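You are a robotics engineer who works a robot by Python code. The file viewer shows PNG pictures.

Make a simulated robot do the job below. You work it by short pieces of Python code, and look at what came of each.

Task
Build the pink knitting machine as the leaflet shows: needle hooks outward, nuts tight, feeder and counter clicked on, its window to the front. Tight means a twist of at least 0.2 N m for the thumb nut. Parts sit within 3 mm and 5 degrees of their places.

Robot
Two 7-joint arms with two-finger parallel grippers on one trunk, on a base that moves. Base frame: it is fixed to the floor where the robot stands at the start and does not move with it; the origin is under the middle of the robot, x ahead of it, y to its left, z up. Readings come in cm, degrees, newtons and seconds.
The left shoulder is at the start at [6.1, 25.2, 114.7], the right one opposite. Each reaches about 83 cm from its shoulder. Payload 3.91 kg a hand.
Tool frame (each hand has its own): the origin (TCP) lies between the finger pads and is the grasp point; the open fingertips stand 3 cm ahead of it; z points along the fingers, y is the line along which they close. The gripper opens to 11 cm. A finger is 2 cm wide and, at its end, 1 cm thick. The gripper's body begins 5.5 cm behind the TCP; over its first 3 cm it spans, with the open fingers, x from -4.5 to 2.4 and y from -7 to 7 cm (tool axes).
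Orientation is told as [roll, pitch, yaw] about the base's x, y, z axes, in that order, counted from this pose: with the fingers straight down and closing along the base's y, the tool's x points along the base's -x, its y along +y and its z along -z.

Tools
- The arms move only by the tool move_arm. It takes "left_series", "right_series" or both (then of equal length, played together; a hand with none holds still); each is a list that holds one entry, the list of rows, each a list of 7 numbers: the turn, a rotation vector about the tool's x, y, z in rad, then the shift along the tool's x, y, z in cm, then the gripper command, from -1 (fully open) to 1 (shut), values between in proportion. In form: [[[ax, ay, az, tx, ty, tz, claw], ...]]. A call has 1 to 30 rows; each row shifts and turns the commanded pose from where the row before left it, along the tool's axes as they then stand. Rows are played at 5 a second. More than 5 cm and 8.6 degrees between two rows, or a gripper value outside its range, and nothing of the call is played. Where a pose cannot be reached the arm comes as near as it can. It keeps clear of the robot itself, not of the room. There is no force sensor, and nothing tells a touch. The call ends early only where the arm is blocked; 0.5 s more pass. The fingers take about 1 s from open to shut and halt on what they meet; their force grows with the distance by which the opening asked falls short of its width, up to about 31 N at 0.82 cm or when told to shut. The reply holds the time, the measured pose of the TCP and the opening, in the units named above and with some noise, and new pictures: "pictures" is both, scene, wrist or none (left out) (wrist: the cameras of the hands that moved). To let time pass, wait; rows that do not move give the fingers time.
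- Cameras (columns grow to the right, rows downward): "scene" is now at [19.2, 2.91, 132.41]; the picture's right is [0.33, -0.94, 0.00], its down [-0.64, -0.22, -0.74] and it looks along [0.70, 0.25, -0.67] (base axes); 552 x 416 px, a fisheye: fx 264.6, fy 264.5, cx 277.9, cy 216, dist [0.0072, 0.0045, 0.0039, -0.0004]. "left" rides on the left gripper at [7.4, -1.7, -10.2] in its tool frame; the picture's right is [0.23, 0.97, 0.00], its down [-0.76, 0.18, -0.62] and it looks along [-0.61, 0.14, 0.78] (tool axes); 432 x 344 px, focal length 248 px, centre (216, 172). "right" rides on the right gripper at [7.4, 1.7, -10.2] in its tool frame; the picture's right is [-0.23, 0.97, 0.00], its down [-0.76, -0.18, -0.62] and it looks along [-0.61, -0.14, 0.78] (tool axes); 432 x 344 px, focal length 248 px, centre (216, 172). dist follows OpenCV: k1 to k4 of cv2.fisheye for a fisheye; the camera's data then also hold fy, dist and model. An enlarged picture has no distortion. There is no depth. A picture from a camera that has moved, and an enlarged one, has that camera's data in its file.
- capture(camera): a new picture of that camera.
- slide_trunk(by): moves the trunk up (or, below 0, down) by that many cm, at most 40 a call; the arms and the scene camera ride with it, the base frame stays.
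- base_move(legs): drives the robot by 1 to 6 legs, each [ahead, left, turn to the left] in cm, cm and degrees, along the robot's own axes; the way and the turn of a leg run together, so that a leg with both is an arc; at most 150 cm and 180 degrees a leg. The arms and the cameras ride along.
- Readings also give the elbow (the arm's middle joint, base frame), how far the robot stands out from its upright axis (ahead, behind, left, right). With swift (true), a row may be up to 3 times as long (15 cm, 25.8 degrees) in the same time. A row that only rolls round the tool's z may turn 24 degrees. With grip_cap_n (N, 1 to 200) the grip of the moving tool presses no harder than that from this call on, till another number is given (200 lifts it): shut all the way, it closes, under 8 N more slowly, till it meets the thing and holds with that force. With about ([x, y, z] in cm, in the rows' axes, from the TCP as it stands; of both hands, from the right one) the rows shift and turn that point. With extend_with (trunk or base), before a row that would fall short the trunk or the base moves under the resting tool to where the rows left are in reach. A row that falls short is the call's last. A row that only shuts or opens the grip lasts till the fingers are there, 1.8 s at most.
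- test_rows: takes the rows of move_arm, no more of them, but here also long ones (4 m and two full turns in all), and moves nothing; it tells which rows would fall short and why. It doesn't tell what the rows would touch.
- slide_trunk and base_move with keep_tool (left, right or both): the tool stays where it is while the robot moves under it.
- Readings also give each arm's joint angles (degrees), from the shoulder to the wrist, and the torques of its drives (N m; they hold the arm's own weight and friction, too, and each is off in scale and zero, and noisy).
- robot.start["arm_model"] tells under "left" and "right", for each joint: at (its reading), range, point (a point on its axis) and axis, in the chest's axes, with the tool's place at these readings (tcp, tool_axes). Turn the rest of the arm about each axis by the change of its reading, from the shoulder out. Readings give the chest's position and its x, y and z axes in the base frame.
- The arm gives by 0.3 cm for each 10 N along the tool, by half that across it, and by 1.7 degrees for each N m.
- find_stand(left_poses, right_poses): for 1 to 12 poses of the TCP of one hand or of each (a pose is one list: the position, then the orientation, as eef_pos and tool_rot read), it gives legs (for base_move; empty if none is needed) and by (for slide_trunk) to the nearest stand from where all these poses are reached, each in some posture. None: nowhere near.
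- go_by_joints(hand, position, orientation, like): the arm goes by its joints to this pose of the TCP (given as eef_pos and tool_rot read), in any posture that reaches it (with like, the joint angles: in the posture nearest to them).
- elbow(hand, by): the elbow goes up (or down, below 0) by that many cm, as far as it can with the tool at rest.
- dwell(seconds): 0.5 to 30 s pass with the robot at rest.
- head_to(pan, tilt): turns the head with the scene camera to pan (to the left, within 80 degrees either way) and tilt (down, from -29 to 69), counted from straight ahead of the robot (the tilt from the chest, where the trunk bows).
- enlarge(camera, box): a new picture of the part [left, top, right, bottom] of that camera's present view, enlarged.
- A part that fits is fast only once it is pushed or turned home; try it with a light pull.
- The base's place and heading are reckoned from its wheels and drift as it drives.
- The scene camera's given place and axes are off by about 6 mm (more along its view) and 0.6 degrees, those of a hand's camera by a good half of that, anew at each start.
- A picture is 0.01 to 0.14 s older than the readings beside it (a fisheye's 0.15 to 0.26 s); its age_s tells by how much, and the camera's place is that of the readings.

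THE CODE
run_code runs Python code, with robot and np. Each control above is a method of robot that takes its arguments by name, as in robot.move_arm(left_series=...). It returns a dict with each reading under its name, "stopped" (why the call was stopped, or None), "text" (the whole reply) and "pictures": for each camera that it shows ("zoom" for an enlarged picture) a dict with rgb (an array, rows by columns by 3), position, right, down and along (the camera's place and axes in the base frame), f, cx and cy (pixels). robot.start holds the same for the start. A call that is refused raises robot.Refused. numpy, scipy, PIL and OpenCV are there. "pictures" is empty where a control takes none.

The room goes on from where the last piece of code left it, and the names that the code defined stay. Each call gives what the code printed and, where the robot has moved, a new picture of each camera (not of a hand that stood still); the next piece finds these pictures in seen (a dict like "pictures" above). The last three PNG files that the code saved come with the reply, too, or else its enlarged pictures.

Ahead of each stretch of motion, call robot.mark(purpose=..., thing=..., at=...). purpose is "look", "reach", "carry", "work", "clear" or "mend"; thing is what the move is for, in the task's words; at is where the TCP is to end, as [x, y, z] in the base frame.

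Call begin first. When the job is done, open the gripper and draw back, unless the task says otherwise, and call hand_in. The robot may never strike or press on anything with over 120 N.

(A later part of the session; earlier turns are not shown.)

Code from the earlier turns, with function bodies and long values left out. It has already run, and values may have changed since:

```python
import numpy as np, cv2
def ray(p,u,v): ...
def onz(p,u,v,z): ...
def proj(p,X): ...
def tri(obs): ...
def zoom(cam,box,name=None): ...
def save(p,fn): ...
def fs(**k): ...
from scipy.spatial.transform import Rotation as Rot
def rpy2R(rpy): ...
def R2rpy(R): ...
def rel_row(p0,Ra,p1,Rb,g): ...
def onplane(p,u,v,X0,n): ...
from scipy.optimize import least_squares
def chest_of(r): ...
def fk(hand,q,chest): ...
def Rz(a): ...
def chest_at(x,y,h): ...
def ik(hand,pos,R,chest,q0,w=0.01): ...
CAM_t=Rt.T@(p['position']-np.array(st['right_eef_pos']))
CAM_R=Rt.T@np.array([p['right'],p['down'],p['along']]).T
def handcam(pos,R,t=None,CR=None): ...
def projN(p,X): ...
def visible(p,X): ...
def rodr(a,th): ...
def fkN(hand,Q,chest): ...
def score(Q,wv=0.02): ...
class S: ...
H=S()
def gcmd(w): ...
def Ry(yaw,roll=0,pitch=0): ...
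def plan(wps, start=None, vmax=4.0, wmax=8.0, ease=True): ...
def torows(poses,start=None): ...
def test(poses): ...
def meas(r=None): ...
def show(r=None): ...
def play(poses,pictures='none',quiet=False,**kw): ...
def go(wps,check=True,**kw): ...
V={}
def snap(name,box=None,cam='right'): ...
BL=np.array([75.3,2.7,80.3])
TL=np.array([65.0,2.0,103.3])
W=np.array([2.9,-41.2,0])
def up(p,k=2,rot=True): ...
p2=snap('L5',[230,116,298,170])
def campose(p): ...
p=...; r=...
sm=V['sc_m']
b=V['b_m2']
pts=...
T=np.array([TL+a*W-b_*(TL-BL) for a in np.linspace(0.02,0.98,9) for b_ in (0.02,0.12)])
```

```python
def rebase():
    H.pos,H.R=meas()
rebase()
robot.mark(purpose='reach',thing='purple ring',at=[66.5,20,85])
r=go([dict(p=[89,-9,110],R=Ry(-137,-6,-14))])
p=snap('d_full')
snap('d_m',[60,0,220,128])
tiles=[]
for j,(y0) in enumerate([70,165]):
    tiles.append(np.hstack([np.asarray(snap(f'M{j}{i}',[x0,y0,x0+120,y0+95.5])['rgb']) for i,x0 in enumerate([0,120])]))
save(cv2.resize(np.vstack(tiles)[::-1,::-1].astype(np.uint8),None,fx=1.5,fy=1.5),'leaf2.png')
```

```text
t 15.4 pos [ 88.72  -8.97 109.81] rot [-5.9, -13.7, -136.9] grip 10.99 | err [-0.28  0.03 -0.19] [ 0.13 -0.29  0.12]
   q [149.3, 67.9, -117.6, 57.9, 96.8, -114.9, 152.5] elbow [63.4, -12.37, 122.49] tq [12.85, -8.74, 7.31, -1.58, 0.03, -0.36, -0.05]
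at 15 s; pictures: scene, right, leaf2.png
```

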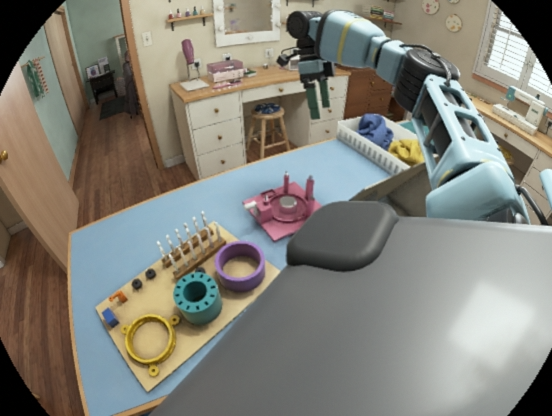

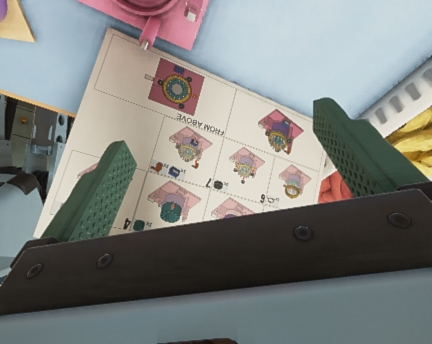

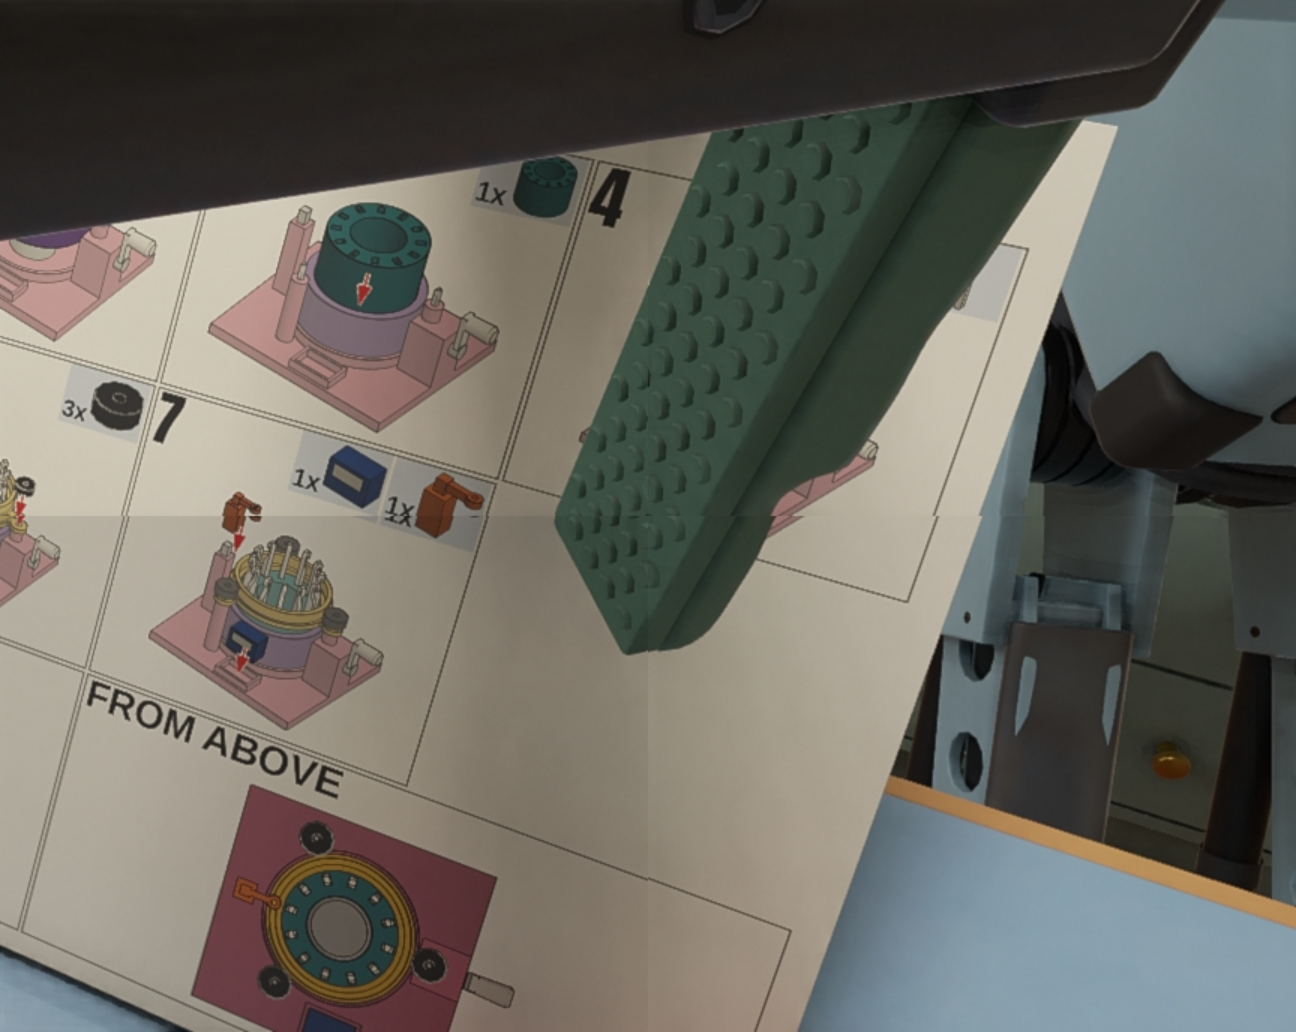

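```python
r=go([dict(p=[86,4,103],R=Ry(-105))])
p=snap('e_full'); print(meas()[1].T@(p['position']-meas()[0]))
def mosaic(name,box,k=3,cam='right',fn=None):
    # stitch enlarged tiles into one picture with one pinhole model
    x0,y0,x1,y1=box; tw=int(round(432/k/4)*4); th=int(round(tw*344/432))
    base=snap(name+'_base',None,cam); f=base['f']*k
    Wd,Hd=int((x1-x0)*k),int((y1-y0)*k)
    out=np.zeros((Hd,Wd,3),np.float32); wt=np.zeros((Hd,Wd,1),np.float32)
    cx=(base['cx']-x0)*k; cy=(base['cy']-y0)*k
    nx=max(1,int(np.ceil((x1-x0-6)/(tw-6)))); ny=max(1,int(np.ceil((y1-y0-6)/(th-6))))
    for yy in np.linspace(y0,max(y0,y1-th),ny):
        for xx in np.linspace(x0,max(x0,x1-tw),nx):
            t=zoom(cam,[xx,yy,xx+tw,yy+th]); s=f/t['f']
            M=np.array([[s,0,cx-s*t['cx']+0.5*s-0.5],[0,s,cy-s*t['cy']+0.5*s-0.5]])
            im=np.asarray(t['rgb']).astype(np.float32); h,w=im.shape[:2]
            ww=np.minimum(np.minimum(np.arange(w)+1,w-np.arange(w))[None],np.minimum(np.arange(h)+1,h-np.arange(h))[:,None]).astype(np.float32)
            a=cv2.warpAffine(im,M,(Wd,Hd),flags=cv2.INTER_CUBIC,borderMode=cv2.BORDER_REPLICATE); b_=cv2.warpAffine(np.minimum(ww,20),M,(Wd,Hd))[...,None]
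            out+=a*b_; wt+=b_
    p=dict(base); p['rgb']=np.clip(out/np.maximum(wt,1e-6),0,255).astype(np.uint8); p['f']=f;p['cx']=cx;p['cy']=cy
    V[name]=p; save(p,fn or name+'.png'); return p
p=mosaic('e_m',[100,0,340,200],4)
```

```text
t 17.0 pos [ 85.66   4.15 102.96] rot [0.1, 0.3, -105.0] grip 10.99 | err [-0.34  0.15 -0.04] [ 0.26 -0.17 -0.  ]
   q [146.0, 75.0, -115.7, 93.0, 97.9, -93.3, 148.9] elbow [61.57, -15.41, 119.73] tq [11.74, -7.34, 8.98, -2.0, -0.03, 0.1, -0.04] 
[  7.37   1.77 -10.29]
at 17 s; pictures: scene, right, e_m.png
```

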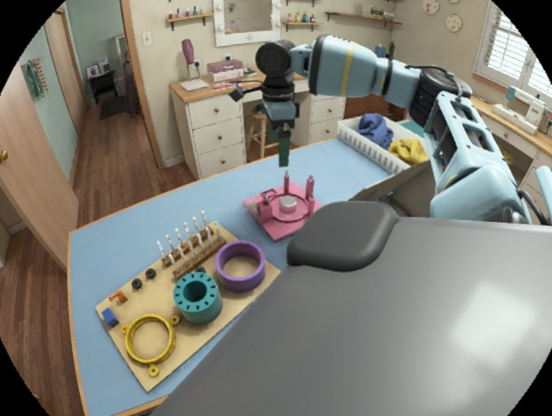

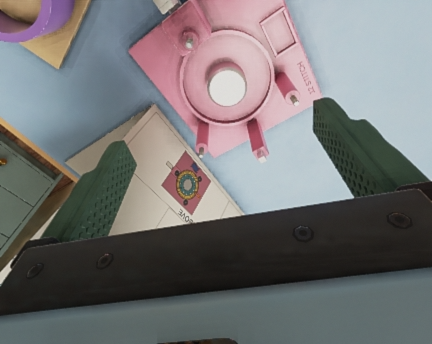

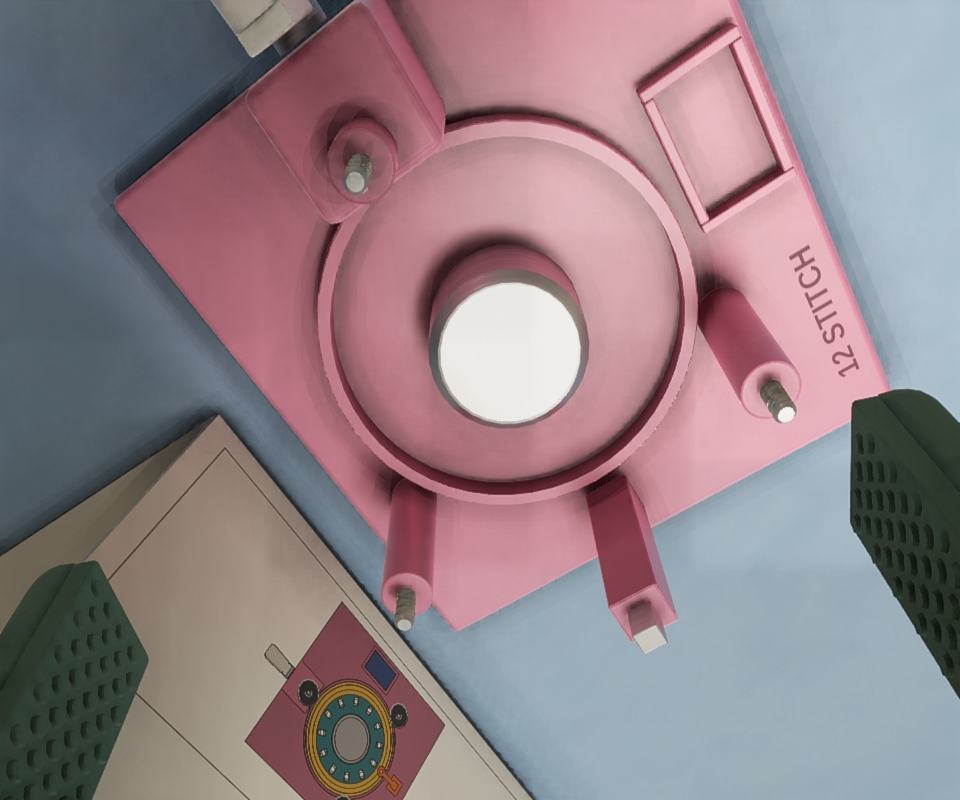

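```python
from scipy.ndimage import map_coordinates, gaussian_filter
snap('sc_m2',[244,162,326,244],'scene')
def cam_of(p,mount=None,mode='cam'):
    # returns camera centre and axes (columns right, down, along) after the correction `mount` (6 numbers: cm, deg in the camera's own axes)
    c,Wc=campose(p); U,_,Vt=np.linalg.svd(Wc); Wc=U@Vt
    if p['cam']=='right' and mode=='tcp':
        c=p['tcp'][0]+p['tcp'][1]@CAM_t; Wc=p['tcp'][1]@CAM_R
    if mount is not None:
        if p['cam']=='scene':
            c=c+mount[:3]; Wc=Rot.from_rotvec(np.radians(mount[3:6])).as_matrix()@Wc
        else:
            c=c+Wc@mount[:3]; Wc=Wc@Rot.from_rotvec(np.radians(mount[3:6])).as_matrix()
    return c,Wc
U,_,Vt=np.linalg.svd(CAM_R); CAM_R=U@Vt
def pj(p,cw,X):
    q=(np.atleast_2d(X)-cw[0])@cw[1]
    return np.c_[p['cx']+p['f']*q[:,0]/q[:,2],p['cy']+p['f']*q[:,1]/q[:,2]]
def edges(p,uv,nrm,w=4,sig=1.0,minst=3.0,sign=None):
    im=np.asarray(p['rgb']).astype(np.float32); h,wd=im.shape[:2]
    s=np.arange(-w-3,w+3.01,0.25); tg=np.c_[-nrm[:,1],nrm[:,0]]
    prof=0
    for k in (-1.5,-0.5,0.5,1.5):
        xy=uv[:,None]+s[None,:,None]*nrm[:,None]+k*tg[:,None]-0.5
        prof=prof+np.stack([map_coordinates(im[...,c],[xy[...,1],xy[...,0]],order=1,mode='nearest') for c in range(3)],-1)/4
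    g=gaussian_filter(prof,(0,sig*4,0),order=(0,1,0))*4
    if sign is None: m=np.linalg.norm(g,axis=-1)
    else: m=np.maximum(g@np.array(sign,float)/np.linalg.norm(sign),0)
    mm=m*np.exp(-0.5*(s/(w*1.0))**2); mm[:,np.abs(s)>w]=0
    pk=(m>=np.roll(m,1,1))&(m>=np.roll(m,-1,1)); mm=mm*pk
    i=np.clip(mm.argmax(1),1,len(s)-2); r=np.arange(len(uv))
    a,b,c=m[r,i-1],m[r,i],m[r,i+1]; off=s[i]+0.25*0.5*(a-c)/np.minimum(a-2*b+c,-1e-6)
    ok=(mm[r,i]>0)&(b>minst)&(uv[:,0]>w+2)&(uv[:,0]<wd-w-2)&(uv[:,1]>w+2)&(uv[:,1]<h-w-2)
    return uv+off[:,None]*nrm,ok
def circ(c,r,n=48,a0=0,a1=360,R=None):
    a=np.radians(a0+(np.arange(n)+0.5)*(a1-a0)/n); X=np.c_[np.cos(a),np.sin(a),0*a]; T=np.c_[-np.sin(a),np.cos(a),0*a]
    if R is not None: X=X@R.T;T=T@R.T
    return np.array(c)+r*X,T
def seg(a,b,n=6,m=0.15):
    a=np.array(a,float);b=np.array(b,float);t=np.linspace(m,1-m,n)[:,None]
    return a+t*(b-a),np.tile((b-a)/np.linalg.norm(b-a),(n,1))
def rect(c,hx,hy,yaw,n=5,m=0.2):
    Rm=Rz(yaw);cs=[np.array(c)+Rm@np.array([sx*hx,sy*hy,0]) for sx,sy in [(1,-1),(1,1),(-1,1),(-1,-1)]]
    L=[seg(cs[i],cs[(i+1)%4],n,m) for i in range(4)]
    return np.vstack([l[0] for l in L]),np.vstack([l[1] for l in L])
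def normals(p,cw,X,T):
    uv=pj(p,cw,X);d=pj(p,cw,X+0.01*T)-uv;d/=np.linalg.norm(d,axis=1)[:,None]
    return uv,np.c_[d[:,1],-d[:,0]]
def draw(p,cw,sets,fn=None,k=1,box=None,col=(0,255,0),extra=None):
    im=np.asarray(p['rgb']).astype(np.uint8); x0=y0=0
    if box is not None:
        x0,y0,x1,y1=[int(b) for b in box]; x0=max(x0,0);y0=max(y0,0); im=im[y0:y1,x0:x1]
    im=np.ascontiguousarray(cv2.resize(im,None,fx=k,fy=k,interpolation=cv2.INTER_CUBIC))
    for X in sets:
        for u,v in (pj(p,cw,X)-[x0,y0])*k-0.5:
            if abs(u)<1e4 and abs(v)<1e4: cv2.circle(im,(int(u*16),int(v*16)),16,col,-1,cv2.LINE_AA,4)
    if extra is not None:
        for u,v in (extra-[x0,y0])*k-0.5: cv2.circle(im,(int(u*16),int(v*16)),16,(255,0,0),-1,cv2.LINE_AA,4)
    if fn: save(im,fn)
    return im
e=V['e_m']
obs=dict(studF=[('sc_m',289,85),('b_m2',304,277),('e_m',786,414)],studB=[('sc_m',447,222),('b_m2',72,247),('e_m',403,625),('c_m',108,238)],studC=[('sc_m',165,229),('b_m2',222,73),('e_m',355,182)],peg=[('sc_m',437,109),('b_m2',178,329),('e_m',650,639),('c_m',174,33)],hub=[('sc_m',297,266),('b_m2',203,152),('e_m',510,353)])
for n,o in obs.items(): print(n,tri([(V[a],u,v) for a,u,v in o]),tri([(V[a],u,v) for a,u,v in o[1:]]))
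save(up(V['b_m2'],2,False),'x1.png'); save(up(V['d_m'],2,False),'x2.png'); save(up(V['sc_m2'],2,False),'x3.png')
```

```text
studF (array([91.83, -2.31, 88.69]), [0.07, 0.1, 0.07]) (array([91.73, -1.99, 89.27]), [0.04, 0.04])
studB (array([79.88, -3.15, 89.02]), [0.23, 0.2, 0.11, 0.21]) (array([80.01, -3.05, 89.28]), [0.04, 0.14, 0.11])
studC (array([84.89,  7.56, 88.87]), [0.05, 0.12, 0.09]) (array([84.93,  7.7 , 89.37]), [0.04, 0.04])
peg (array([86.16, -6.66, 89.62]), [0.18, 0.14, 0.04, 0.16]) (array([86.22, -6.58, 89.81]), [0.05, 0.06, 0.07])
hub (array([85.55,  0.63, 83.46]), [0.06, 0.14, 0.1]) (array([85.58,  0.97, 84.26]), [0.0, 0.0])
at 17 s; pictures: x1.png, x2.png, x3.png
```

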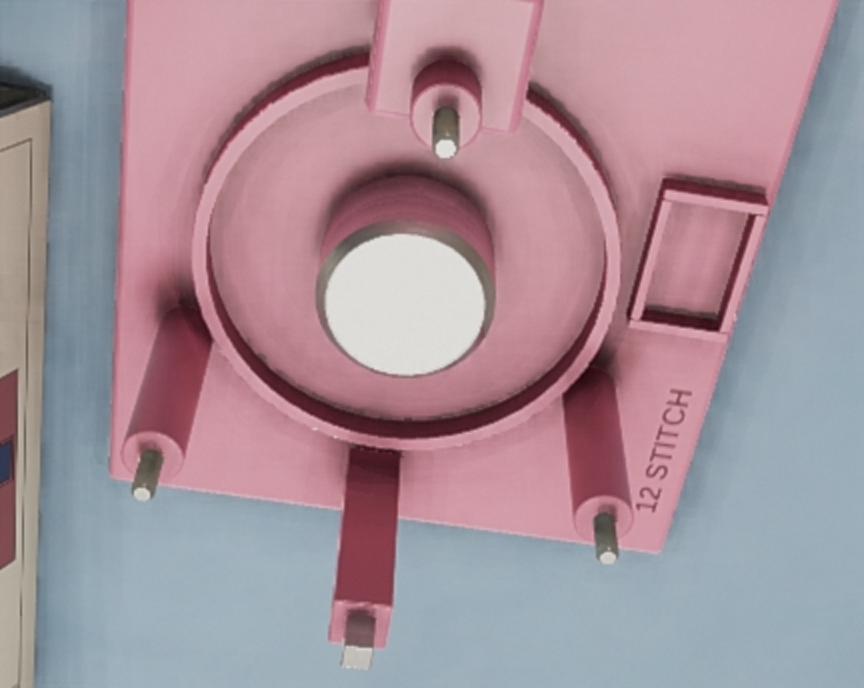

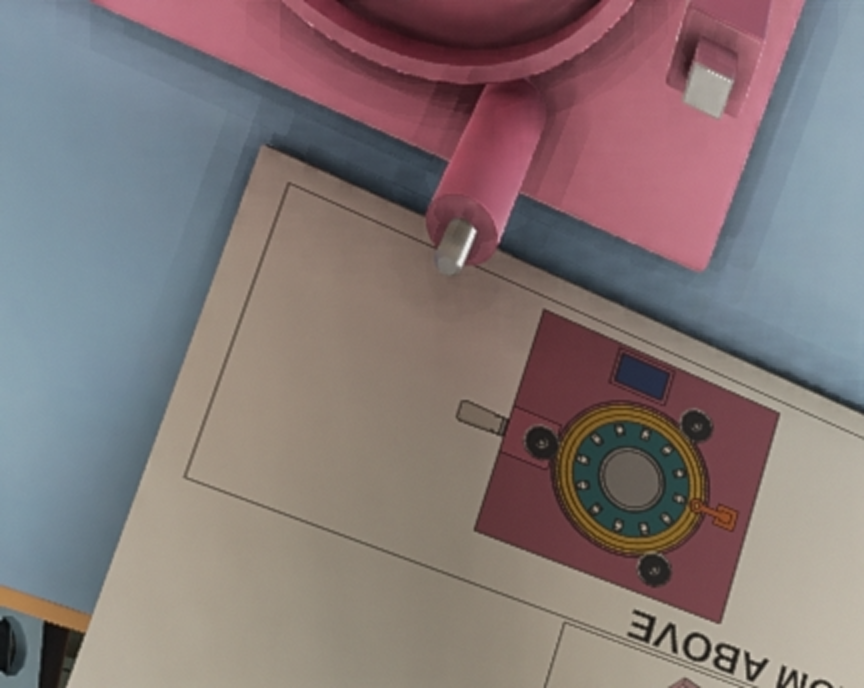

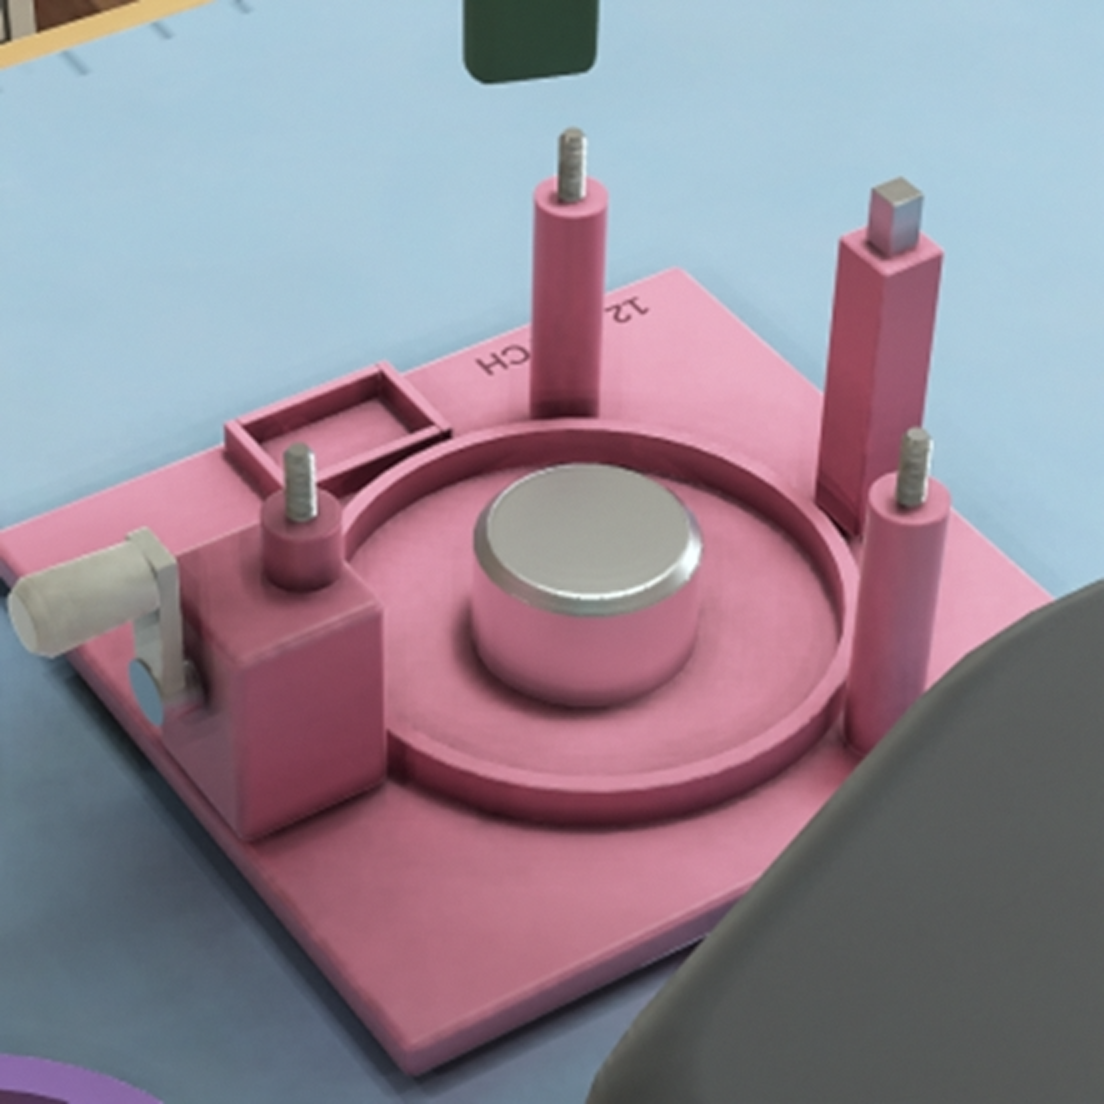

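```python
def fitcircle(views,c0,r0,mounts=None,fixr=False,fixz=False,its=(8,4,2),n=60,a0=0,a1=360,mode='cam',verbose=True):
    x=np.r_[c0,r0].astype(float)
    cws=[cam_of(V[v],None if mounts is None else mounts.get(V[v]['cam']),mode) for v in views]
    for w in its:
        O=[]
        for v,cw in zip(views,cws):
            X,T=circ(x[:3],x[3],n,a0,a1); uv,nr=normals(V[v],cw,X,T); e_,ok=edges(V[v],uv,nr,w); O.append((e_,nr,ok))
        def f(y):
            rs=[((pj(V[v],cw,circ(y[:3],y[3],n,a0,a1)[0])-e_)*nr).sum(1)[ok] for v,cw,(e_,nr,ok) in zip(views,cws,O)]
            return np.r_[np.concatenate(rs),(y[3]-r0)*(1e3 if fixr else .1),(y[2]-c0[2])*(1e3 if fixz else .1)]
        s=least_squares(f,x,loss='cauchy',f_scale=0.7); x=s.x
    if verbose: print(x,'med res',np.median(np.abs(s.fun)).round(2))
    return x
print(tri([(V['sc_t'],475,124),(V['a_tray1'],72,145)]), tri([(V['sc_t'],378,190),(V['a_tray1'],214,132)]))
print(tri([(V['sc_t'],251,407),(V['a_tray2'],254,31)]),tri([(V['sc_t'],105,259),(V['a_tray2'],324,315)]))
```

```text
(array([70.7 , 20.61, 86.93]), [0.33, 0.33]) (array([66.59, 31.72, 88.43]), [0.11, 0.11])
(array([56.67, 45.64, 82.37]), [0.46, 0.46]) (array([75.57, 56.84, 82.62]), [0.48, 0.48])
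at 17 s; pictures: none, as the robot has not moved
```

```python
print(onz(V['a_tray1'],72,145,85),onz(V['sc_t'],475,124,85))
rebase()
cP=np.array([71.6,19.9,85]); Rg=Ry(-60)
pre=cP-5.05*Rg[:,1]+[0,0,10]
r=go([dict(p=pre,R=Rg,g=gcmd(4.0))])
p=snap('f_full'); print(meas()[1].T@(p['position']-meas()[0]))
p=mosaic('f_p',[120,0,432,200],3)
```

```text
[71.94 19.19 85.  ] [71.7  20.44 85.  ]
t 19.1 pos [67.11 17.1  94.98] rot [0.2, 0.0, -59.6] grip 4.05 | err [-0.12 -0.27 -0.02] [ 0.1  -0.17  0.4 ]
   q [137.6, 70.9, -117.1, 134.1, 90.9, -80.7, 148.6] elbow [63.55, -13.07, 118.72] tq [10.12, -2.94, 6.89, -0.67, 0.09, 0.06, -0.07] 
[  7.48   1.75 -10.39]
at 19 s; pictures: scene, right, f_p.png
```

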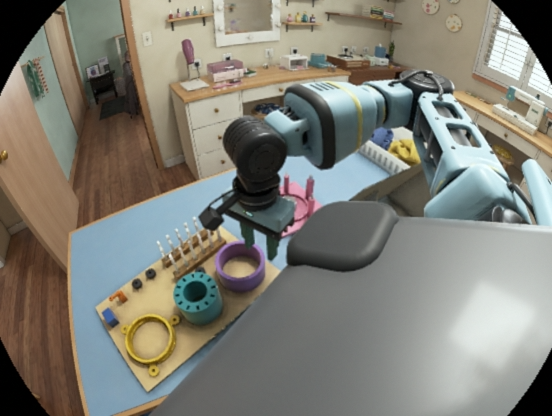

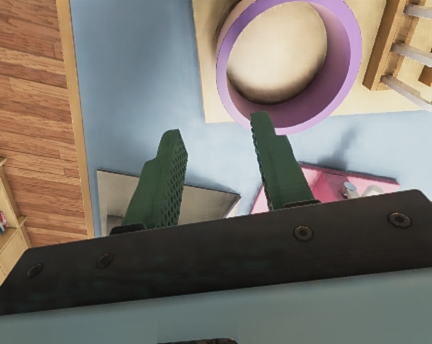

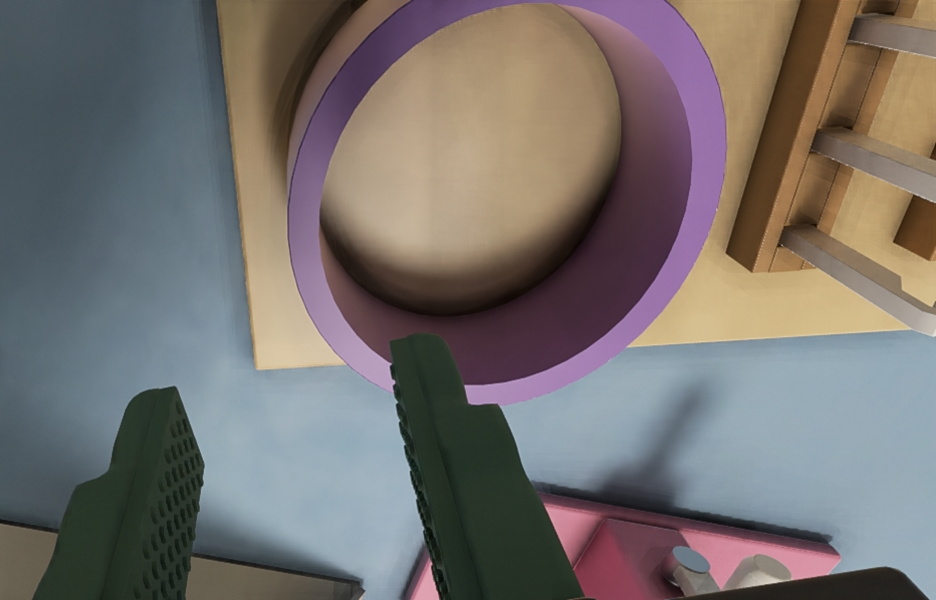

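```python
snap('sc_p',[205,225,285,305],'scene')
f=V['f_p']
def circ3(p,pts,z):
    X=np.array([onz(p,u,v,z)[:2] for u,v in pts]); A=np.c_[2*X,np.ones(len(X))]; s=np.linalg.lstsq(A,(X**2).sum(1),rcond=None)[0]
    return np.array([s[0],s[1],z]),np.sqrt(s[2]+s[0]**2+s[1]**2)
for z in (84,85,86):
    print(circ3(f,[(288,230),(340,358),(560,389),(726,150),(410,2)],z),circ3(f,[(320,220),(490,385),(692,160),(520,3)],z), circ3(V['a_tray1'],[(1,110),(50,75),(146,180),(105,211),(30,180)],z))
e=V['e_m']
print(circ3(e,[(318,310),(500,503),(697,310),(520,119)],81.5),circ3(e,[(331,320),(500,494),(683,320),(520,136)],81.5),circ3(e,[(439,355),(510,424),(581,350),(512,282)],83.8))
save(up(V['sc_p'],2,False),'x1.png'); save(up(V['a_tray1'],2,False),'x2.png')
```

```text
(array([72.46, 19.85, 84.  ]), np.float64(5.955284132654195)) (array([72.48, 19.87, 84.  ]), np.float64(5.094430723752556)) (array([72.74, 18.77, 84.  ]), np.float64(5.640270678583164))
(array([72.11, 20.07, 85.  ]), np.float64(5.676739505308956)) (array([72.12, 20.08, 85.  ]), np.float64(4.856150521519388)) (array([72.26, 19.37, 85.  ]), np.float64(5.506361118313296))
(array([71.75, 20.28, 86.  ]), np.float64(5.398194877963152)) (array([71.77, 20.29, 86.  ]), np.float64(4.617870319285916)) (array([71.78, 19.98, 86.  ]), np.float64(5.372451558043534))
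(array([85.43,  0.65, 81.5 ]), np.float64(5.998308815142322)) (array([85.4 ,  0.62, 81.5 ]), np.float64(5.59629905245251)) (array([85.48,  0.73, 83.8 ]), np.float64(2.134156458971334))
at 19 s; pictures: x1.png, x2.png
```

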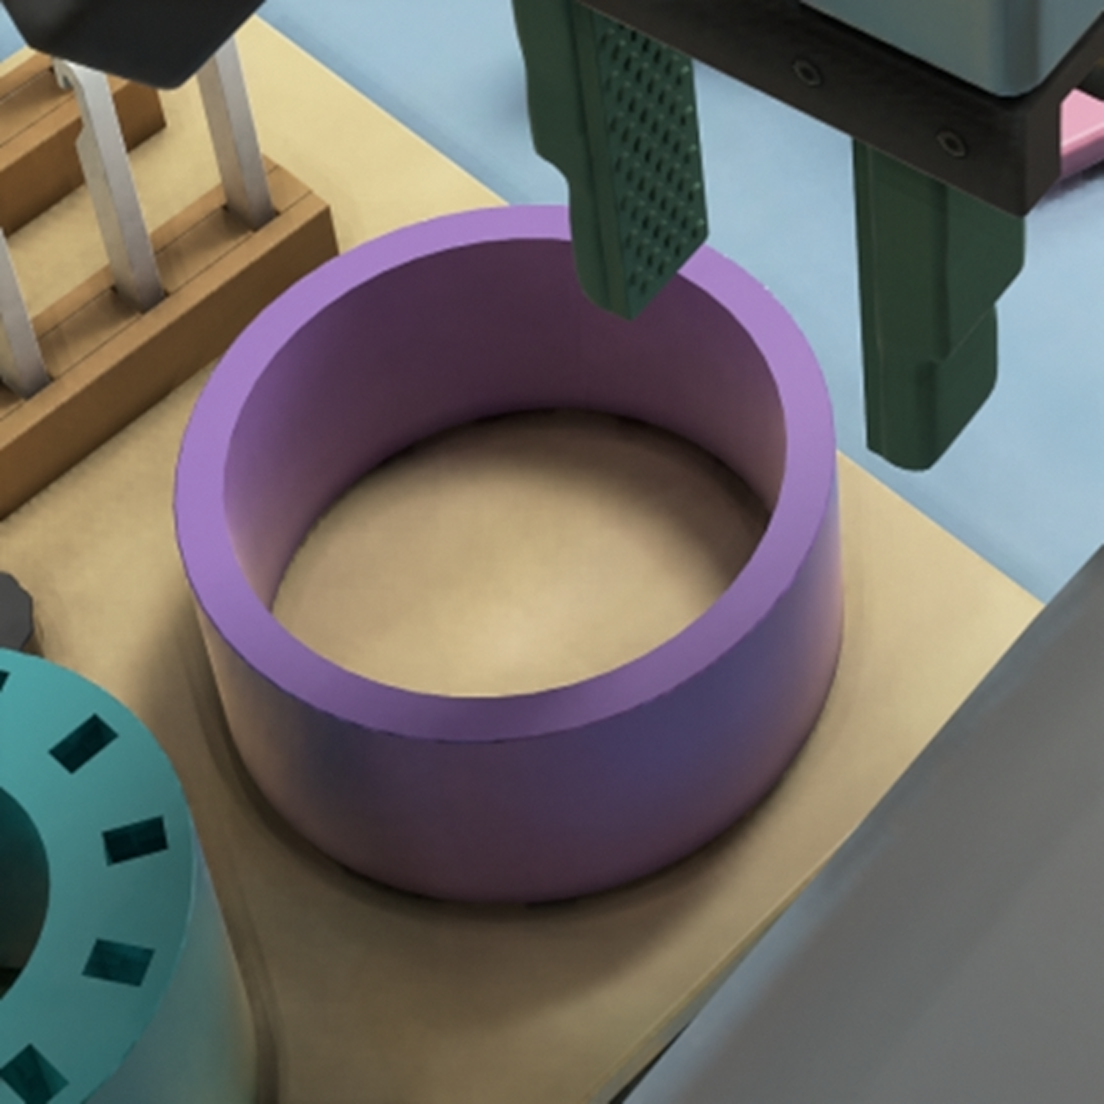

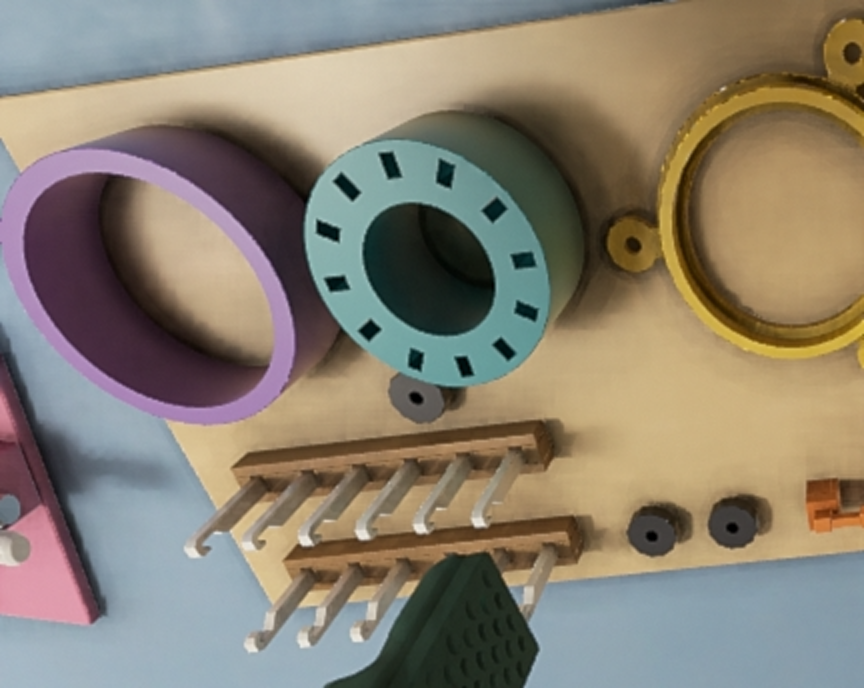

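```python
class BA:
    def __init__(s): s.x={}; s.pr={}; s.prims=[]; s.pts=[]; s.mode='cam'; s.sv=(0.02,0.03); s.add('mh',np.zeros(6),[.3,.3,.3,.4,.4,.4]); s.add('ms',np.zeros(6),[.7,.7,.7,.7,.7,.7]); s.O=[]
    def add(s,n,v,sig=None):
        v=np.atleast_1d(np.array(v,float)); s.x[n]=v.copy()
        s.pr[n]=(v.copy(),np.broadcast_to(np.array(sig if sig is not None else 5.,float),v.shape).copy())
    def grp(s,v):
        p=V[v]; g='dv_'+p['cam']+'_%.2f_%.2f_%.2f'%tuple(p['position'])+'_%.2f_%.2f_%.2f'%tuple(p['tcp'][0])
        if g not in s.x: s.add(g,np.zeros(6),[s.sv[0]]*3+[s.sv[1]]*3)
        return g
    def cw(s,v,x=None):
        x=x or s.x; p=V[v]; g=s.grp(v)
        return cam_of(p,(x['ms'] if p['cam']=='scene' else x['mh'])+x.get(g,np.zeros(6)),s.mode)
    def point(s,name,obs,fn=None,sig=1.5):
        if fn is None:
            if name not in s.x: s.add(name,tri([(V[a],u,v) for a,u,v in obs])[0])
            fn=lambda x,name=name:x[name]
        for a,u,v in obs: s.grp(a); s.pts.append((name,fn,a,np.array([u,v],float),sig))
    def prim(s,name,fn,views,sign=None):
        for v in views: s.grp(v); s.prims.append((name,fn,v,sign))
    def detect(s,w):
        s.O=[]
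        for name,fn,v,sign in s.prims:
            X,T=fn(s.x); uv,nr=normals(V[v],s.cw(v),X,T); e_,ok=edges(V[v],uv,nr,w,sign=sign); s.O.append((e_,nr,ok))
    def solve(s,edges_=True,free=None,verbose=True):
        names=[n for n in s.x if free is None or n in free]; sz=np.cumsum([0]+[len(s.x[n]) for n in names])
        def un(y):
            x=dict(s.x); x.update({n:y[sz[i]:sz[i+1]] for i,n in enumerate(names)}); return x
        def f(y,parts=False):
            x=un(y); C={}; out=[]
            def cw(v):
                g=s.grp(v)+str(np.round(V[v]['along'],3))
                if g not in C: C[g]=s.cw(v,x)
                return C[g]
            for name,fn,v,uv,sig in s.pts:
                r=(pj(V[v],cw(v),fn(x))[0]-uv)/sig; out.append((name,v,r/np.sqrt(1+(r@r)/16)**.5))
            if edges_:
                cache={}
                for (name,fn,v,sign),(e_,nr,ok) in zip(s.prims,s.O):
                    if name not in cache: cache[name]=fn(x)[0]
                    r=((pj(V[v],cw(v),cache[name])-e_)*nr).sum(1)[ok]
                    out.append((name,v,r if parts else np.sign(r)*np.sqrt(np.log1p((r/0.7)**2))*0.6))
            if parts: return out
            return np.concatenate([o[2] for o in out]+[(x[n]-s.pr[n][0])/s.pr[n][1] for n in names])
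        sol=least_squares(f,np.concatenate([s.x[n] for n in names]),x_scale='jac',max_nfev=25); s.x=un(sol.x); s.sol=sol; s.parts=f(sol.x,True)
        try: 
            sd=np.sqrt(np.diag(np.linalg.inv(sol.jac.T@sol.jac))); s.sd={n:sd[sz[i]:sz[i+1]] for i,n in enumerate(names)}
        except Exception: pass
        if verbose: print('cost',round(sol.cost,1),'mh',s.x['mh'],'ms',s.x['ms'])
    def report(s):
        print(' '.join('%s/%s:%.1f(%d)'%(n,v,np.median(np.abs(r)) if len(r) else -1,len(r)) for n,v,r in s.parts))
def build():
    B=BA()
    B.add('M',[85.5,0.65,94.7]); B.add('stud',[6.95,89.0]); B.add('peg',[7.4,89.7,0.35]); B.add('hub',[2.13,83.8]); B.add('wall',[5.6,6.0,81.5]); B.add('Pu',[71.8,20.25,85.9,5.42,4.63,81.0])
    def Mp(x,r,a,z): return np.r_[x['M'][:2]+r*np.array([np.cos(np.radians(x['M'][2]+a)),np.sin(np.radians(x['M'][2]+a))]),z]
    B.Mp=Mp
    B.point('studF',[('sc_m',289,85),('sc_m2',286,67),('b_m2',304,278.5),('e_m',786,414)],lambda x:Mp(x,x['stud'][0],-120,x['stud'][1]))
    B.point('studB',[('sc_m',447,222),('sc_m2',458.5,217),('b_m2',71,246.5),('e_m',403,625),('c_m',108,238),('d_m',224,133)],lambda x:Mp(x,x['stud'][0],120,x['stud'][1]))
    B.point('studC',[('sc_m',165,229),('sc_m2',149.5,224.5),('b_m2',222.5,74),('e_m',355,182)],lambda x:Mp(x,x['stud'][0],0,x['stud'][1]))
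    B.point('pegp',[('sc_m',437,109),('sc_m2',448.5,94.5),('b_m2',178,328),('e_m',650,639),('c_m',174,33),('d_m',354,46)],lambda x:Mp(x,x['peg'][0],180,x['peg'][1]))
    B.point('hubp',[('sc_m',297,266),('sc_m2',294.5,265),('b_m2',203,152),('e_m',510,353)],lambda x:Mp(x,0,0,x['hub'][1]),sig=3)
    B.point('frame',[('e_m',226,448),('d_m',145,91.5),('c_m',64,221)])
    B.point('board',[('e_m',219,415),('d_m',131.5,73.5),('c_m',37,201),('f_p',361,582),('b_m',45,118)],sig=3)
    B.point('pock1',[('sc_m2',192,182),('b_m2',362,169),('e_m',793,169)])
    B.point('pock2',[('sc_m2',112.5,212),('b_m2',383,98),('e_m',737,26)])
    B.point('pock3',[('sc_m2',226,215),('b_m2',314.5,163),('e_m',704,233)])
    B.point('pock4',[('b_m2',332,92),('e_m',638,94)])
    B.point('cBR',[('b_m2',55,238),('e_m',457,630),('c_m',374,168),('d_m',352,135)],sig=3)
    B.point('cFR',[('sc_m2',340,134),('b_m2',331,276)],sig=3)
    B.point('nut3',[('a_tray1',208,199),('sc_t',392,147)],sig=6)
    B.point('nut1',[('a_tray1',366,263.5),('a_tray2',185,306),('sc_t',238,183)],sig=2)
    B.point('ear',[('a_tray2',254,31),('sc_t',251,407)],sig=2)
    B.point('trayFL',[('a_tray2',324,315),('sc_t',105,259)],sig=2)
    B.point('pup',[('sc_p',253,234),('a_tray1',73,143),('sc_t',475,124)],lambda x:x['Pu'][:3],sig=8)
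    B.prim('hubc',lambda x:circ(Mp(x,0,0,x['hub'][1]),x['hub'][0],30),['b_m2','e_m','sc_m2'])
    B.prim('wi',lambda x:circ(Mp(x,0,0,x['wall'][2]),x['wall'][0],40,115,435),['b_m2','e_m','sc_m2'])
    B.prim('wo',lambda x:circ(Mp(x,0,0,x['wall'][2]),x['wall'][1],40,115,435),['b_m2','e_m','sc_m2'])
    B.prim('puo',lambda x:circ(x['Pu'][:3],x['Pu'][3],40),['f_p','a_tray1','sc_p','sc_t'])
    B.prim('pui',lambda x:circ(x['Pu'][:3],x['Pu'][4],40),['f_p','a_tray1','sc_p','sc_t'])
    return B
for mode in ('tcp','cam'):
    B=build(); B.mode=mode; B.solve(False)
    for w in (10,6,3): B.detect(w); B.solve()
    print(mode,{k:v for k,v in B.x.items() if k in('M','stud','peg','hub','wall','Pu')}); B.report()
print(B.sd['mh'],B.sd['ms'])
```

```text
cost 13.3 mh [ 0.21 -0.2  -0.1   0.08 -0.04 -0.01] ms [ 0.12  0.26 -0.42 -0.26 -0.29  0.07]
cost 180.9 mh [ 0.43 -0.42 -0.09  0.11 -0.25 -0.01] ms [-0.07  0.88 -0.63 -0.47 -0.36 -0.17]
cost 84.2 mh [ 0.47 -0.44 -0.11  0.05 -0.31 -0.01] ms [-0.08  0.95 -0.79 -0.53 -0.48 -0.23]
cost 54.7 mh [ 0.47 -0.44 -0.11  0.06 -0.31 -0.02] ms [-0.09  0.96 -0.8  -0.53 -0.49 -0.23]
tcp {'M': array([85.82,  0.96, 94.87]), 'stud': array([ 6.93, 88.54]), 'peg': array([ 7.55, 89.15,  0.35]), 'hub': array([ 2.15, 83.32]), 'wall': array([ 5.56,  5.95, 81.47]), 'Pu': array([70.47, 21.25, 87.02,  5.25,  4.49, 81.  ])}
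studF/sc_m:0.1(2) studF/sc_m2:0.2(2) studF/b_m2:0.5(2) studF/e_m:0.6(2) studB/sc_m:0.3(2) studB/sc_m2:0.3(2) studB/b_m2:0.2(2) studB/e_m:0.9(2) studB/c_m:0.8(2) studB/d_m:0.3(2) studC/sc_m:0.3(2) studC/sc_m2:0.3(2) studC/b_m2:0.2(2) studC/e_m:0.3(2) pegp/sc_m:0.4(2) pegp/sc_m2:0.3(2) pegp/b_m2:0.5(2) pegp/e_m:0.3(2) pegp/c_m:0.5(2) pegp/d_m:0.3(2) hubp/sc_m:0.3(2) hubp/sc_m2:0.1(2) hubp/b_m2:0.3(2) hubp/e_m:0.7(2) frame/e_m:0.1(2) frame/d_m:0.1(2) frame/c_m:0.1(2) board/e_m:0.4(2) board/d_m:0.1(2) board/c_m:0.2(2) board/f_p:0.4(2) board/b_m:0.4(2) pock1/sc_m2:1.0(2) pock1/b_m2:0.6(2) pock1/e_m:0.6(2) pock2/sc_m2:0.7(2) pock2/b_m2:2.1(2) pock2/e_m:0.3(2) pock3/sc_m2:0.2(2) pock3/b_m2:0.1(2) pock3/e_m:0.1(2) pock4/b_m2:0.1(2) pock4/e_m:0.1(2) cBR/b_m2:0.3(2) cBR/e_m:0.1(2) cBR/c_m:0.0(2) cBR/d_m:0.1(2) cFR/sc_m2:0.2(2) cFR/b_m2:0.2(2) nut3/a_tray1:0.1(2) nut3/sc_t:0.1(2) nut1/a_tray1:0.1(2) nut1/a_tray2:0.4(2) nut1/sc_t:0.3(2) ear/a_tray2:0.5(2) ear/sc_t:0.4(2) trayFL/a_tray2:0.4(2) trayFL/sc_t:0.3(2) pup/sc_p:0.4(2) pup/a_tray1:0.6(2) pup/sc_t:0.2(2) hubc/b_m2:0.1(30) hubc/e_m:0.3(30) hubc/sc_m2:0.5(30) wi/b_m2:0.2(40) wi/e_m:0.2(40) wi/sc_m2:0.1(38) wo/b_m2:0.3(40) wo/e_m:0.2(40) wo/sc_m2:0.2(34) puo/f_p:1.4(13) puo/a_tray1:0.2(35) puo/sc_p:0.3(39) puo/sc_t:0.2(40) pui/f_p:0.9(9) pui/a_tray1:0.4(40) pui/sc_p:0.1(38) pui/sc_t:0.0(40)
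cost 15.8 mh [ 0.21 -0.15  0.09 -0.09 -0.13  0.05] ms [ 0.42  0.08 -0.57 -0.2  -0.34 -0.16]
cost 214.4 mh [ 0.5  -0.39 -0.01 -0.42 -0.43  0.1 ] ms [ 0.37  0.64 -0.35 -0.27 -0.32 -0.53]
cost 129.1 mh [ 0.57 -0.36 -0.04 -0.52 -0.5   0.2 ] ms [ 0.27  0.84 -0.48 -0.41 -0.5  -0.66]
cost 86.0 mh [ 0.56 -0.37 -0.04 -0.51 -0.49  0.21] ms [ 0.26  0.85 -0.5  -0.41 -0.5  -0.66]
cam {'M': array([85.85,  0.67, 94.55]), 'stud': array([ 6.91, 88.89]), 'peg': array([ 7.56, 89.47,  0.35]), 'hub': array([ 2.13, 83.75]), 'wall': array([ 5.8 ,  5.8 , 81.57]), 'Pu': array([70.96, 20.93, 87.08,  5.28,  4.51, 81.  ])}
studF/sc_m:0.2(2) studF/sc_m2:0.2(2) studF/b_m2:0.2(2) studF/e_m:0.2(2) studB/sc_m:0.4(2) studB/sc_m2:0.4(2) studB/b_m2:0.1(2) studB/e_m:1.2(2) studB/c_m:0.5(2) studB/d_m:0.6(2) studC/sc_m:0.2(2) studC/sc_m2:0.4(2) studC/b_m2:0.6(2) studC/e_m:0.6(2) pegp/sc_m:0.5(2) pegp/sc_m2:0.3(2) pegp/b_m2:0.2(2) pegp/e_m:0.2(2) pegp/c_m:0.7(2) pegp/d_m:0.4(2) hubp/sc_m:0.5(2) hubp/sc_m2:0.4(2) hubp/b_m2:0.2(2) hubp/e_m:0.3(2) frame/e_m:0.4(2) frame/d_m:0.4(2) frame/c_m:0.4(2) board/e_m:0.5(2) board/d_m:0.3(2) board/c_m:0.4(2) board/f_p:0.3(2) board/b_m:0.5(2) pock1/sc_m2:0.5(2) pock1/b_m2:0.6(2) pock1/e_m:0.6(2) pock2/sc_m2:0.5(2) pock2/b_m2:1.5(2) pock2/e_m:0.6(2) pock3/sc_m2:0.4(2) pock3/b_m2:0.7(2) pock3/e_m:0.2(2) pock4/b_m2:0.4(2) pock4/e_m:0.2(2) cBR/b_m2:0.3(2) cBR/e_m:0.0(2) cBR/c_m:0.1(2) cBR/d_m:0.2(2) cFR/sc_m2:0.1(2) cFR/b_m2:0.1(2) nut3/a_tray1:0.1(2) nut3/sc_t:0.1(2) nut1/a_tray1:0.2(2) nut1/a_tray2:0.3(2) nut1/sc_t:0.2(2) ear/a_tray2:0.5(2) ear/sc_t:0.5(2) trayFL/a_tray2:0.5(2) trayFL/sc_t:0.4(2) pup/sc_p:0.5(2) pup/a_tray1:0.6(2) pup/sc_t:0.2(2) hubc/b_m2:0.1(30) hubc/e_m:1.3(30) hubc/sc_m2:1.0(30) wi/b_m2:0.8(37) wi/e_m:0.6(29) wi/sc_m2:0.7(36) wo/b_m2:0.8(37) wo/e_m:0.6(29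) wo/sc_m2:0.8(36) puo/f_p:0.5(7) puo/a_tray1:0.2(35) puo/sc_p:0.4(39) puo/sc_t:0.2(40) pui/f_p:0.6(7) pui/a_tray1:0.2(40) pui/sc_p:0.1(39) pui/sc_t:0.1(40)
[0.07 0.11 0.15 0.12 0.12 0.1 ] [0.11 0.16 0.23 0.12 0.13 0.12]
at 19 s; pictures: none, as the robot has not moved
```

```python
def cpx(v,pts,z):
    c,r_=circ3(V[v],pts,z); u=proj(V[v],c); return (v,u[0],u[1])
def build2():
    B=build(); B.pts=[q for q in B.pts if q[0]!='pup']
    B.point('pup',[cpx('f_p',[(288,230),(340,358),(560,389),(726,150),(410,2)],86),cpx('a_tray1',[(1,110),(50,75),(146,180),(105,211),(30,180)],86),cpx('sc_p',[(87,250),(270,102),(417,220),(240,370)],86)],lambda x:x['Pu'][:3],sig=1.5)
    B.x['wall']=np.array([5.56,5.95,81.5])
    return B
for mode in ('cam','tcp'):
    B=build2(); B.mode=mode; B.solve(False)
    B.x['Pu'][3:5]=np.array([5.40,4.62])*(105.2-B.x['Pu'][2])/19.2
    B.detect(12); B.solve(free=['wall','Pu'])
    for w in (6,4,3): B.detect(w); B.solve()
    print(mode,{k:v for k,v in B.x.items() if k in('M','stud','peg','hub','wall','Pu')}); B.parts=[q for q in B.parts if len(q[2])>2]; B.report()
    print({k[3:]:v for k,v in B.x.items() if k.startswith('dv')})
print(B.sd['mh'],B.sd['ms'])
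draw(V['f_p'],B.cw('f_p'),[circ(B.x['Pu'][:3],B.x['Pu'][3])[0],circ(B.x['Pu'][:3],B.x['Pu'][4])[0],circ(B.x['Pu'][:3]-[0,0,5],B.x['Pu'][4])[0]],'x1.png')
```

```text
cost 17.0 mh [ 0.11 -0.06  0.12 -0.07 -0.07 -0.05] ms [ 0.58 -0.18 -0.52 -0.13 -0.29 -0.06]
cost 228.2 mh [ 0.11 -0.06  0.12 -0.07 -0.07 -0.05] ms [ 0.58 -0.18 -0.52 -0.13 -0.29 -0.06]
cost 127.0 mh [ 0.16 -0.01 -0.09 -0.37 -0.05  0.01] ms [ 0.42  0.01 -0.42 -0.38 -0.47 -0.07]
cost 101.3 mh [ 0.16 -0.01 -0.09 -0.37 -0.06  0.01] ms [ 0.42  0.   -0.42 -0.37 -0.47 -0.06]
cost 91.1 mh [ 0.16 -0.01 -0.09 -0.38 -0.06  0.01] ms [ 0.41  0.01 -0.44 -0.38 -0.49 -0.07]
cam {'M': array([85.67,  0.73, 94.98]), 'stud': array([ 6.82, 89.47]), 'peg': array([ 7.46, 90.04,  0.35]), 'hub': array([ 2.1 , 84.39]), 'wall': array([ 5.72,  5.72, 82.23]), 'Pu': array([71.87, 20.28, 86.17,  5.39,  4.6 , 81.  ])}
hubc/b_m2:0.3(30) hubc/e_m:1.4(30) hubc/sc_m2:1.3(30) wi/b_m2:0.8(37) wi/e_m:0.6(29) wi/sc_m2:0.9(36) wo/b_m2:0.8(37) wo/e_m:0.6(29) wo/sc_m2:0.9(36) puo/f_p:0.3(29) puo/a_tray1:0.3(35) puo/sc_p:0.5(39) puo/sc_t:0.2(40) pui/f_p:0.3(36) pui/a_tray1:0.2(40) pui/sc_p:0.2(38) pui/sc_t:0.1(40)
{'scene_38.11_28.68_132.04_59.78_46.31_115.76': array([ 0.01, -0.  ,  0.  , -0.  , -0.02,  0.01]), 'scene_38.04_28.61_132.37_85.66_4.15_102.96': array([-0.01, -0.  , -0.  , -0.  ,  0.01, -0.01]), 'right_81.96_21.12_120.13_83.83_13.79_109.80': array([-0.02, -0.01,  0.01,  0.01, -0.04, -0.  ]), 'right_89.25_10.76_113.29_85.66_4.15_102.96': array([ 0.03, -0.  , -0.01, -0.01,  0.03,  0.01]), 'right_99.60_-15.85_118.12_89.69_-19.13_110.57': array([-0., -0., -0.,  0., -0., -0.]), 'right_97.66_-4.51_117.66_88.72_-8.97_109.81': array([-0.01,  0.01,  0.  , -0.01, -0.01, -0.  ]), 'right_64.80_24.42_105.38_67.11_17.10_94.98': array([-0.  ,  0.01, -0.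  , -0.  ,  0.  ,  0.  ]), 'right_52.54_44.14_126.12_59.78_46.31_115.76': array([ 0.01, -0.  ,  0.01,  0.  ,  0.02,  0.01]), 'scene_38.00_28.58_132.46_67.11_17.10_94.98': array([-0.  ,  0.  , -0.  ,  0.  ,  0.01,  0.  ])}
cost 15.9 mh [ 0.07 -0.07 -0.12  0.09  0.06 -0.27] ms [ 0.3  -0.19 -0.41 -0.2  -0.27  0.35]
cost 232.2 mh [ 0.07 -0.07 -0.12  0.09  0.06 -0.27] ms [ 0.3  -0.19 -0.41 -0.2  -0.27  0.35]
cost 129.4 mh [ 0.07 -0.05 -0.26 -0.1   0.08 -0.36] ms [ 0.18 -0.08 -0.49 -0.42 -0.45  0.41]
cost 101.2 mh [ 0.09 -0.06 -0.3  -0.17  0.08 -0.36] ms [ 0.15 -0.04 -0.46 -0.44 -0.48  0.38]
cost 86.0 mh [ 0.1  -0.06 -0.31 -0.2   0.07 -0.36] ms [ 0.15 -0.02 -0.46 -0.46 -0.49  0.37]
tcp {'M': array([85.62,  1.  , 95.37]), 'stud': array([ 6.81, 89.51]), 'peg': array([ 7.44, 90.09,  0.35]), 'hub': array([ 2.09, 84.45]), 'wall': array([ 5.67,  5.74, 82.29]), 'Pu': array([71.79, 20.42, 86.  ,  5.41,  4.62, 81.  ])}
hubc/b_m2:0.3(30) hubc/e_m:0.4(30) hubc/sc_m2:0.9(30) wi/b_m2:1.2(39) wi/e_m:1.6(21) wi/sc_m2:0.7(35) wo/b_m2:0.8(37) wo/e_m:1.6(22) wo/sc_m2:1.1(37) puo/f_p:0.3(28) puo/a_tray1:0.2(35) puo/sc_p:0.5(39) puo/sc_t:0.2(40) pui/f_p:0.2(35) pui/a_tray1:0.1(40) pui/sc_p:0.2(37) pui/sc_t:0.1(40)
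{'scene_38.11_28.68_132.04_59.78_46.31_115.76': array([ 0.01, -0.  ,  0.  , -0.  , -0.02,  0.01]), 'scene_38.04_28.61_132.37_85.66_4.15_102.96': array([-0.  , -0.  ,  0.  , -0.  ,  0.01, -0.01]), 'right_81.96_21.12_120.13_83.83_13.79_109.80': array([-0.02, -0.02,  0.  ,  0.04, -0.02,  0.  ]), 'right_89.25_10.76_113.29_85.66_4.15_102.96': array([ 0.02,  0.01, -0.  , -0.03,  0.02,  0.  ]), 'right_99.60_-15.85_118.12_89.69_-19.13_110.57': array([-0., -0., -0.,  0.,  0.,  0.]), 'right_97.66_-4.51_117.66_88.72_-8.97_109.81': array([-0.  ,  0.  , -0.  , -0.  , -0.01, -0.  ]), 'right_64.80_24.42_105.38_67.11_17.10_94.98': array([-0.  ,  0.01, -0.  , -0.01, -0.  , -0.  ]), 'right_52.54_44.14_126.12_59.78_46.31_115.76': array([ 0.  ,  0.01,  0.  , -0.01,  0.01, -0.01]), 'scene_38.00_28.58_132.46_67.11_17.10_94.98': array([-0.  ,  0.  , -0.  ,  0.01,  0.01,  0.  ])}
[0.07 0.11 0.15 0.12 0.12 0.09] [0.11 0.16 0.23 0.12 0.14 0.12]
at 19 s; pictures: x1.png
```

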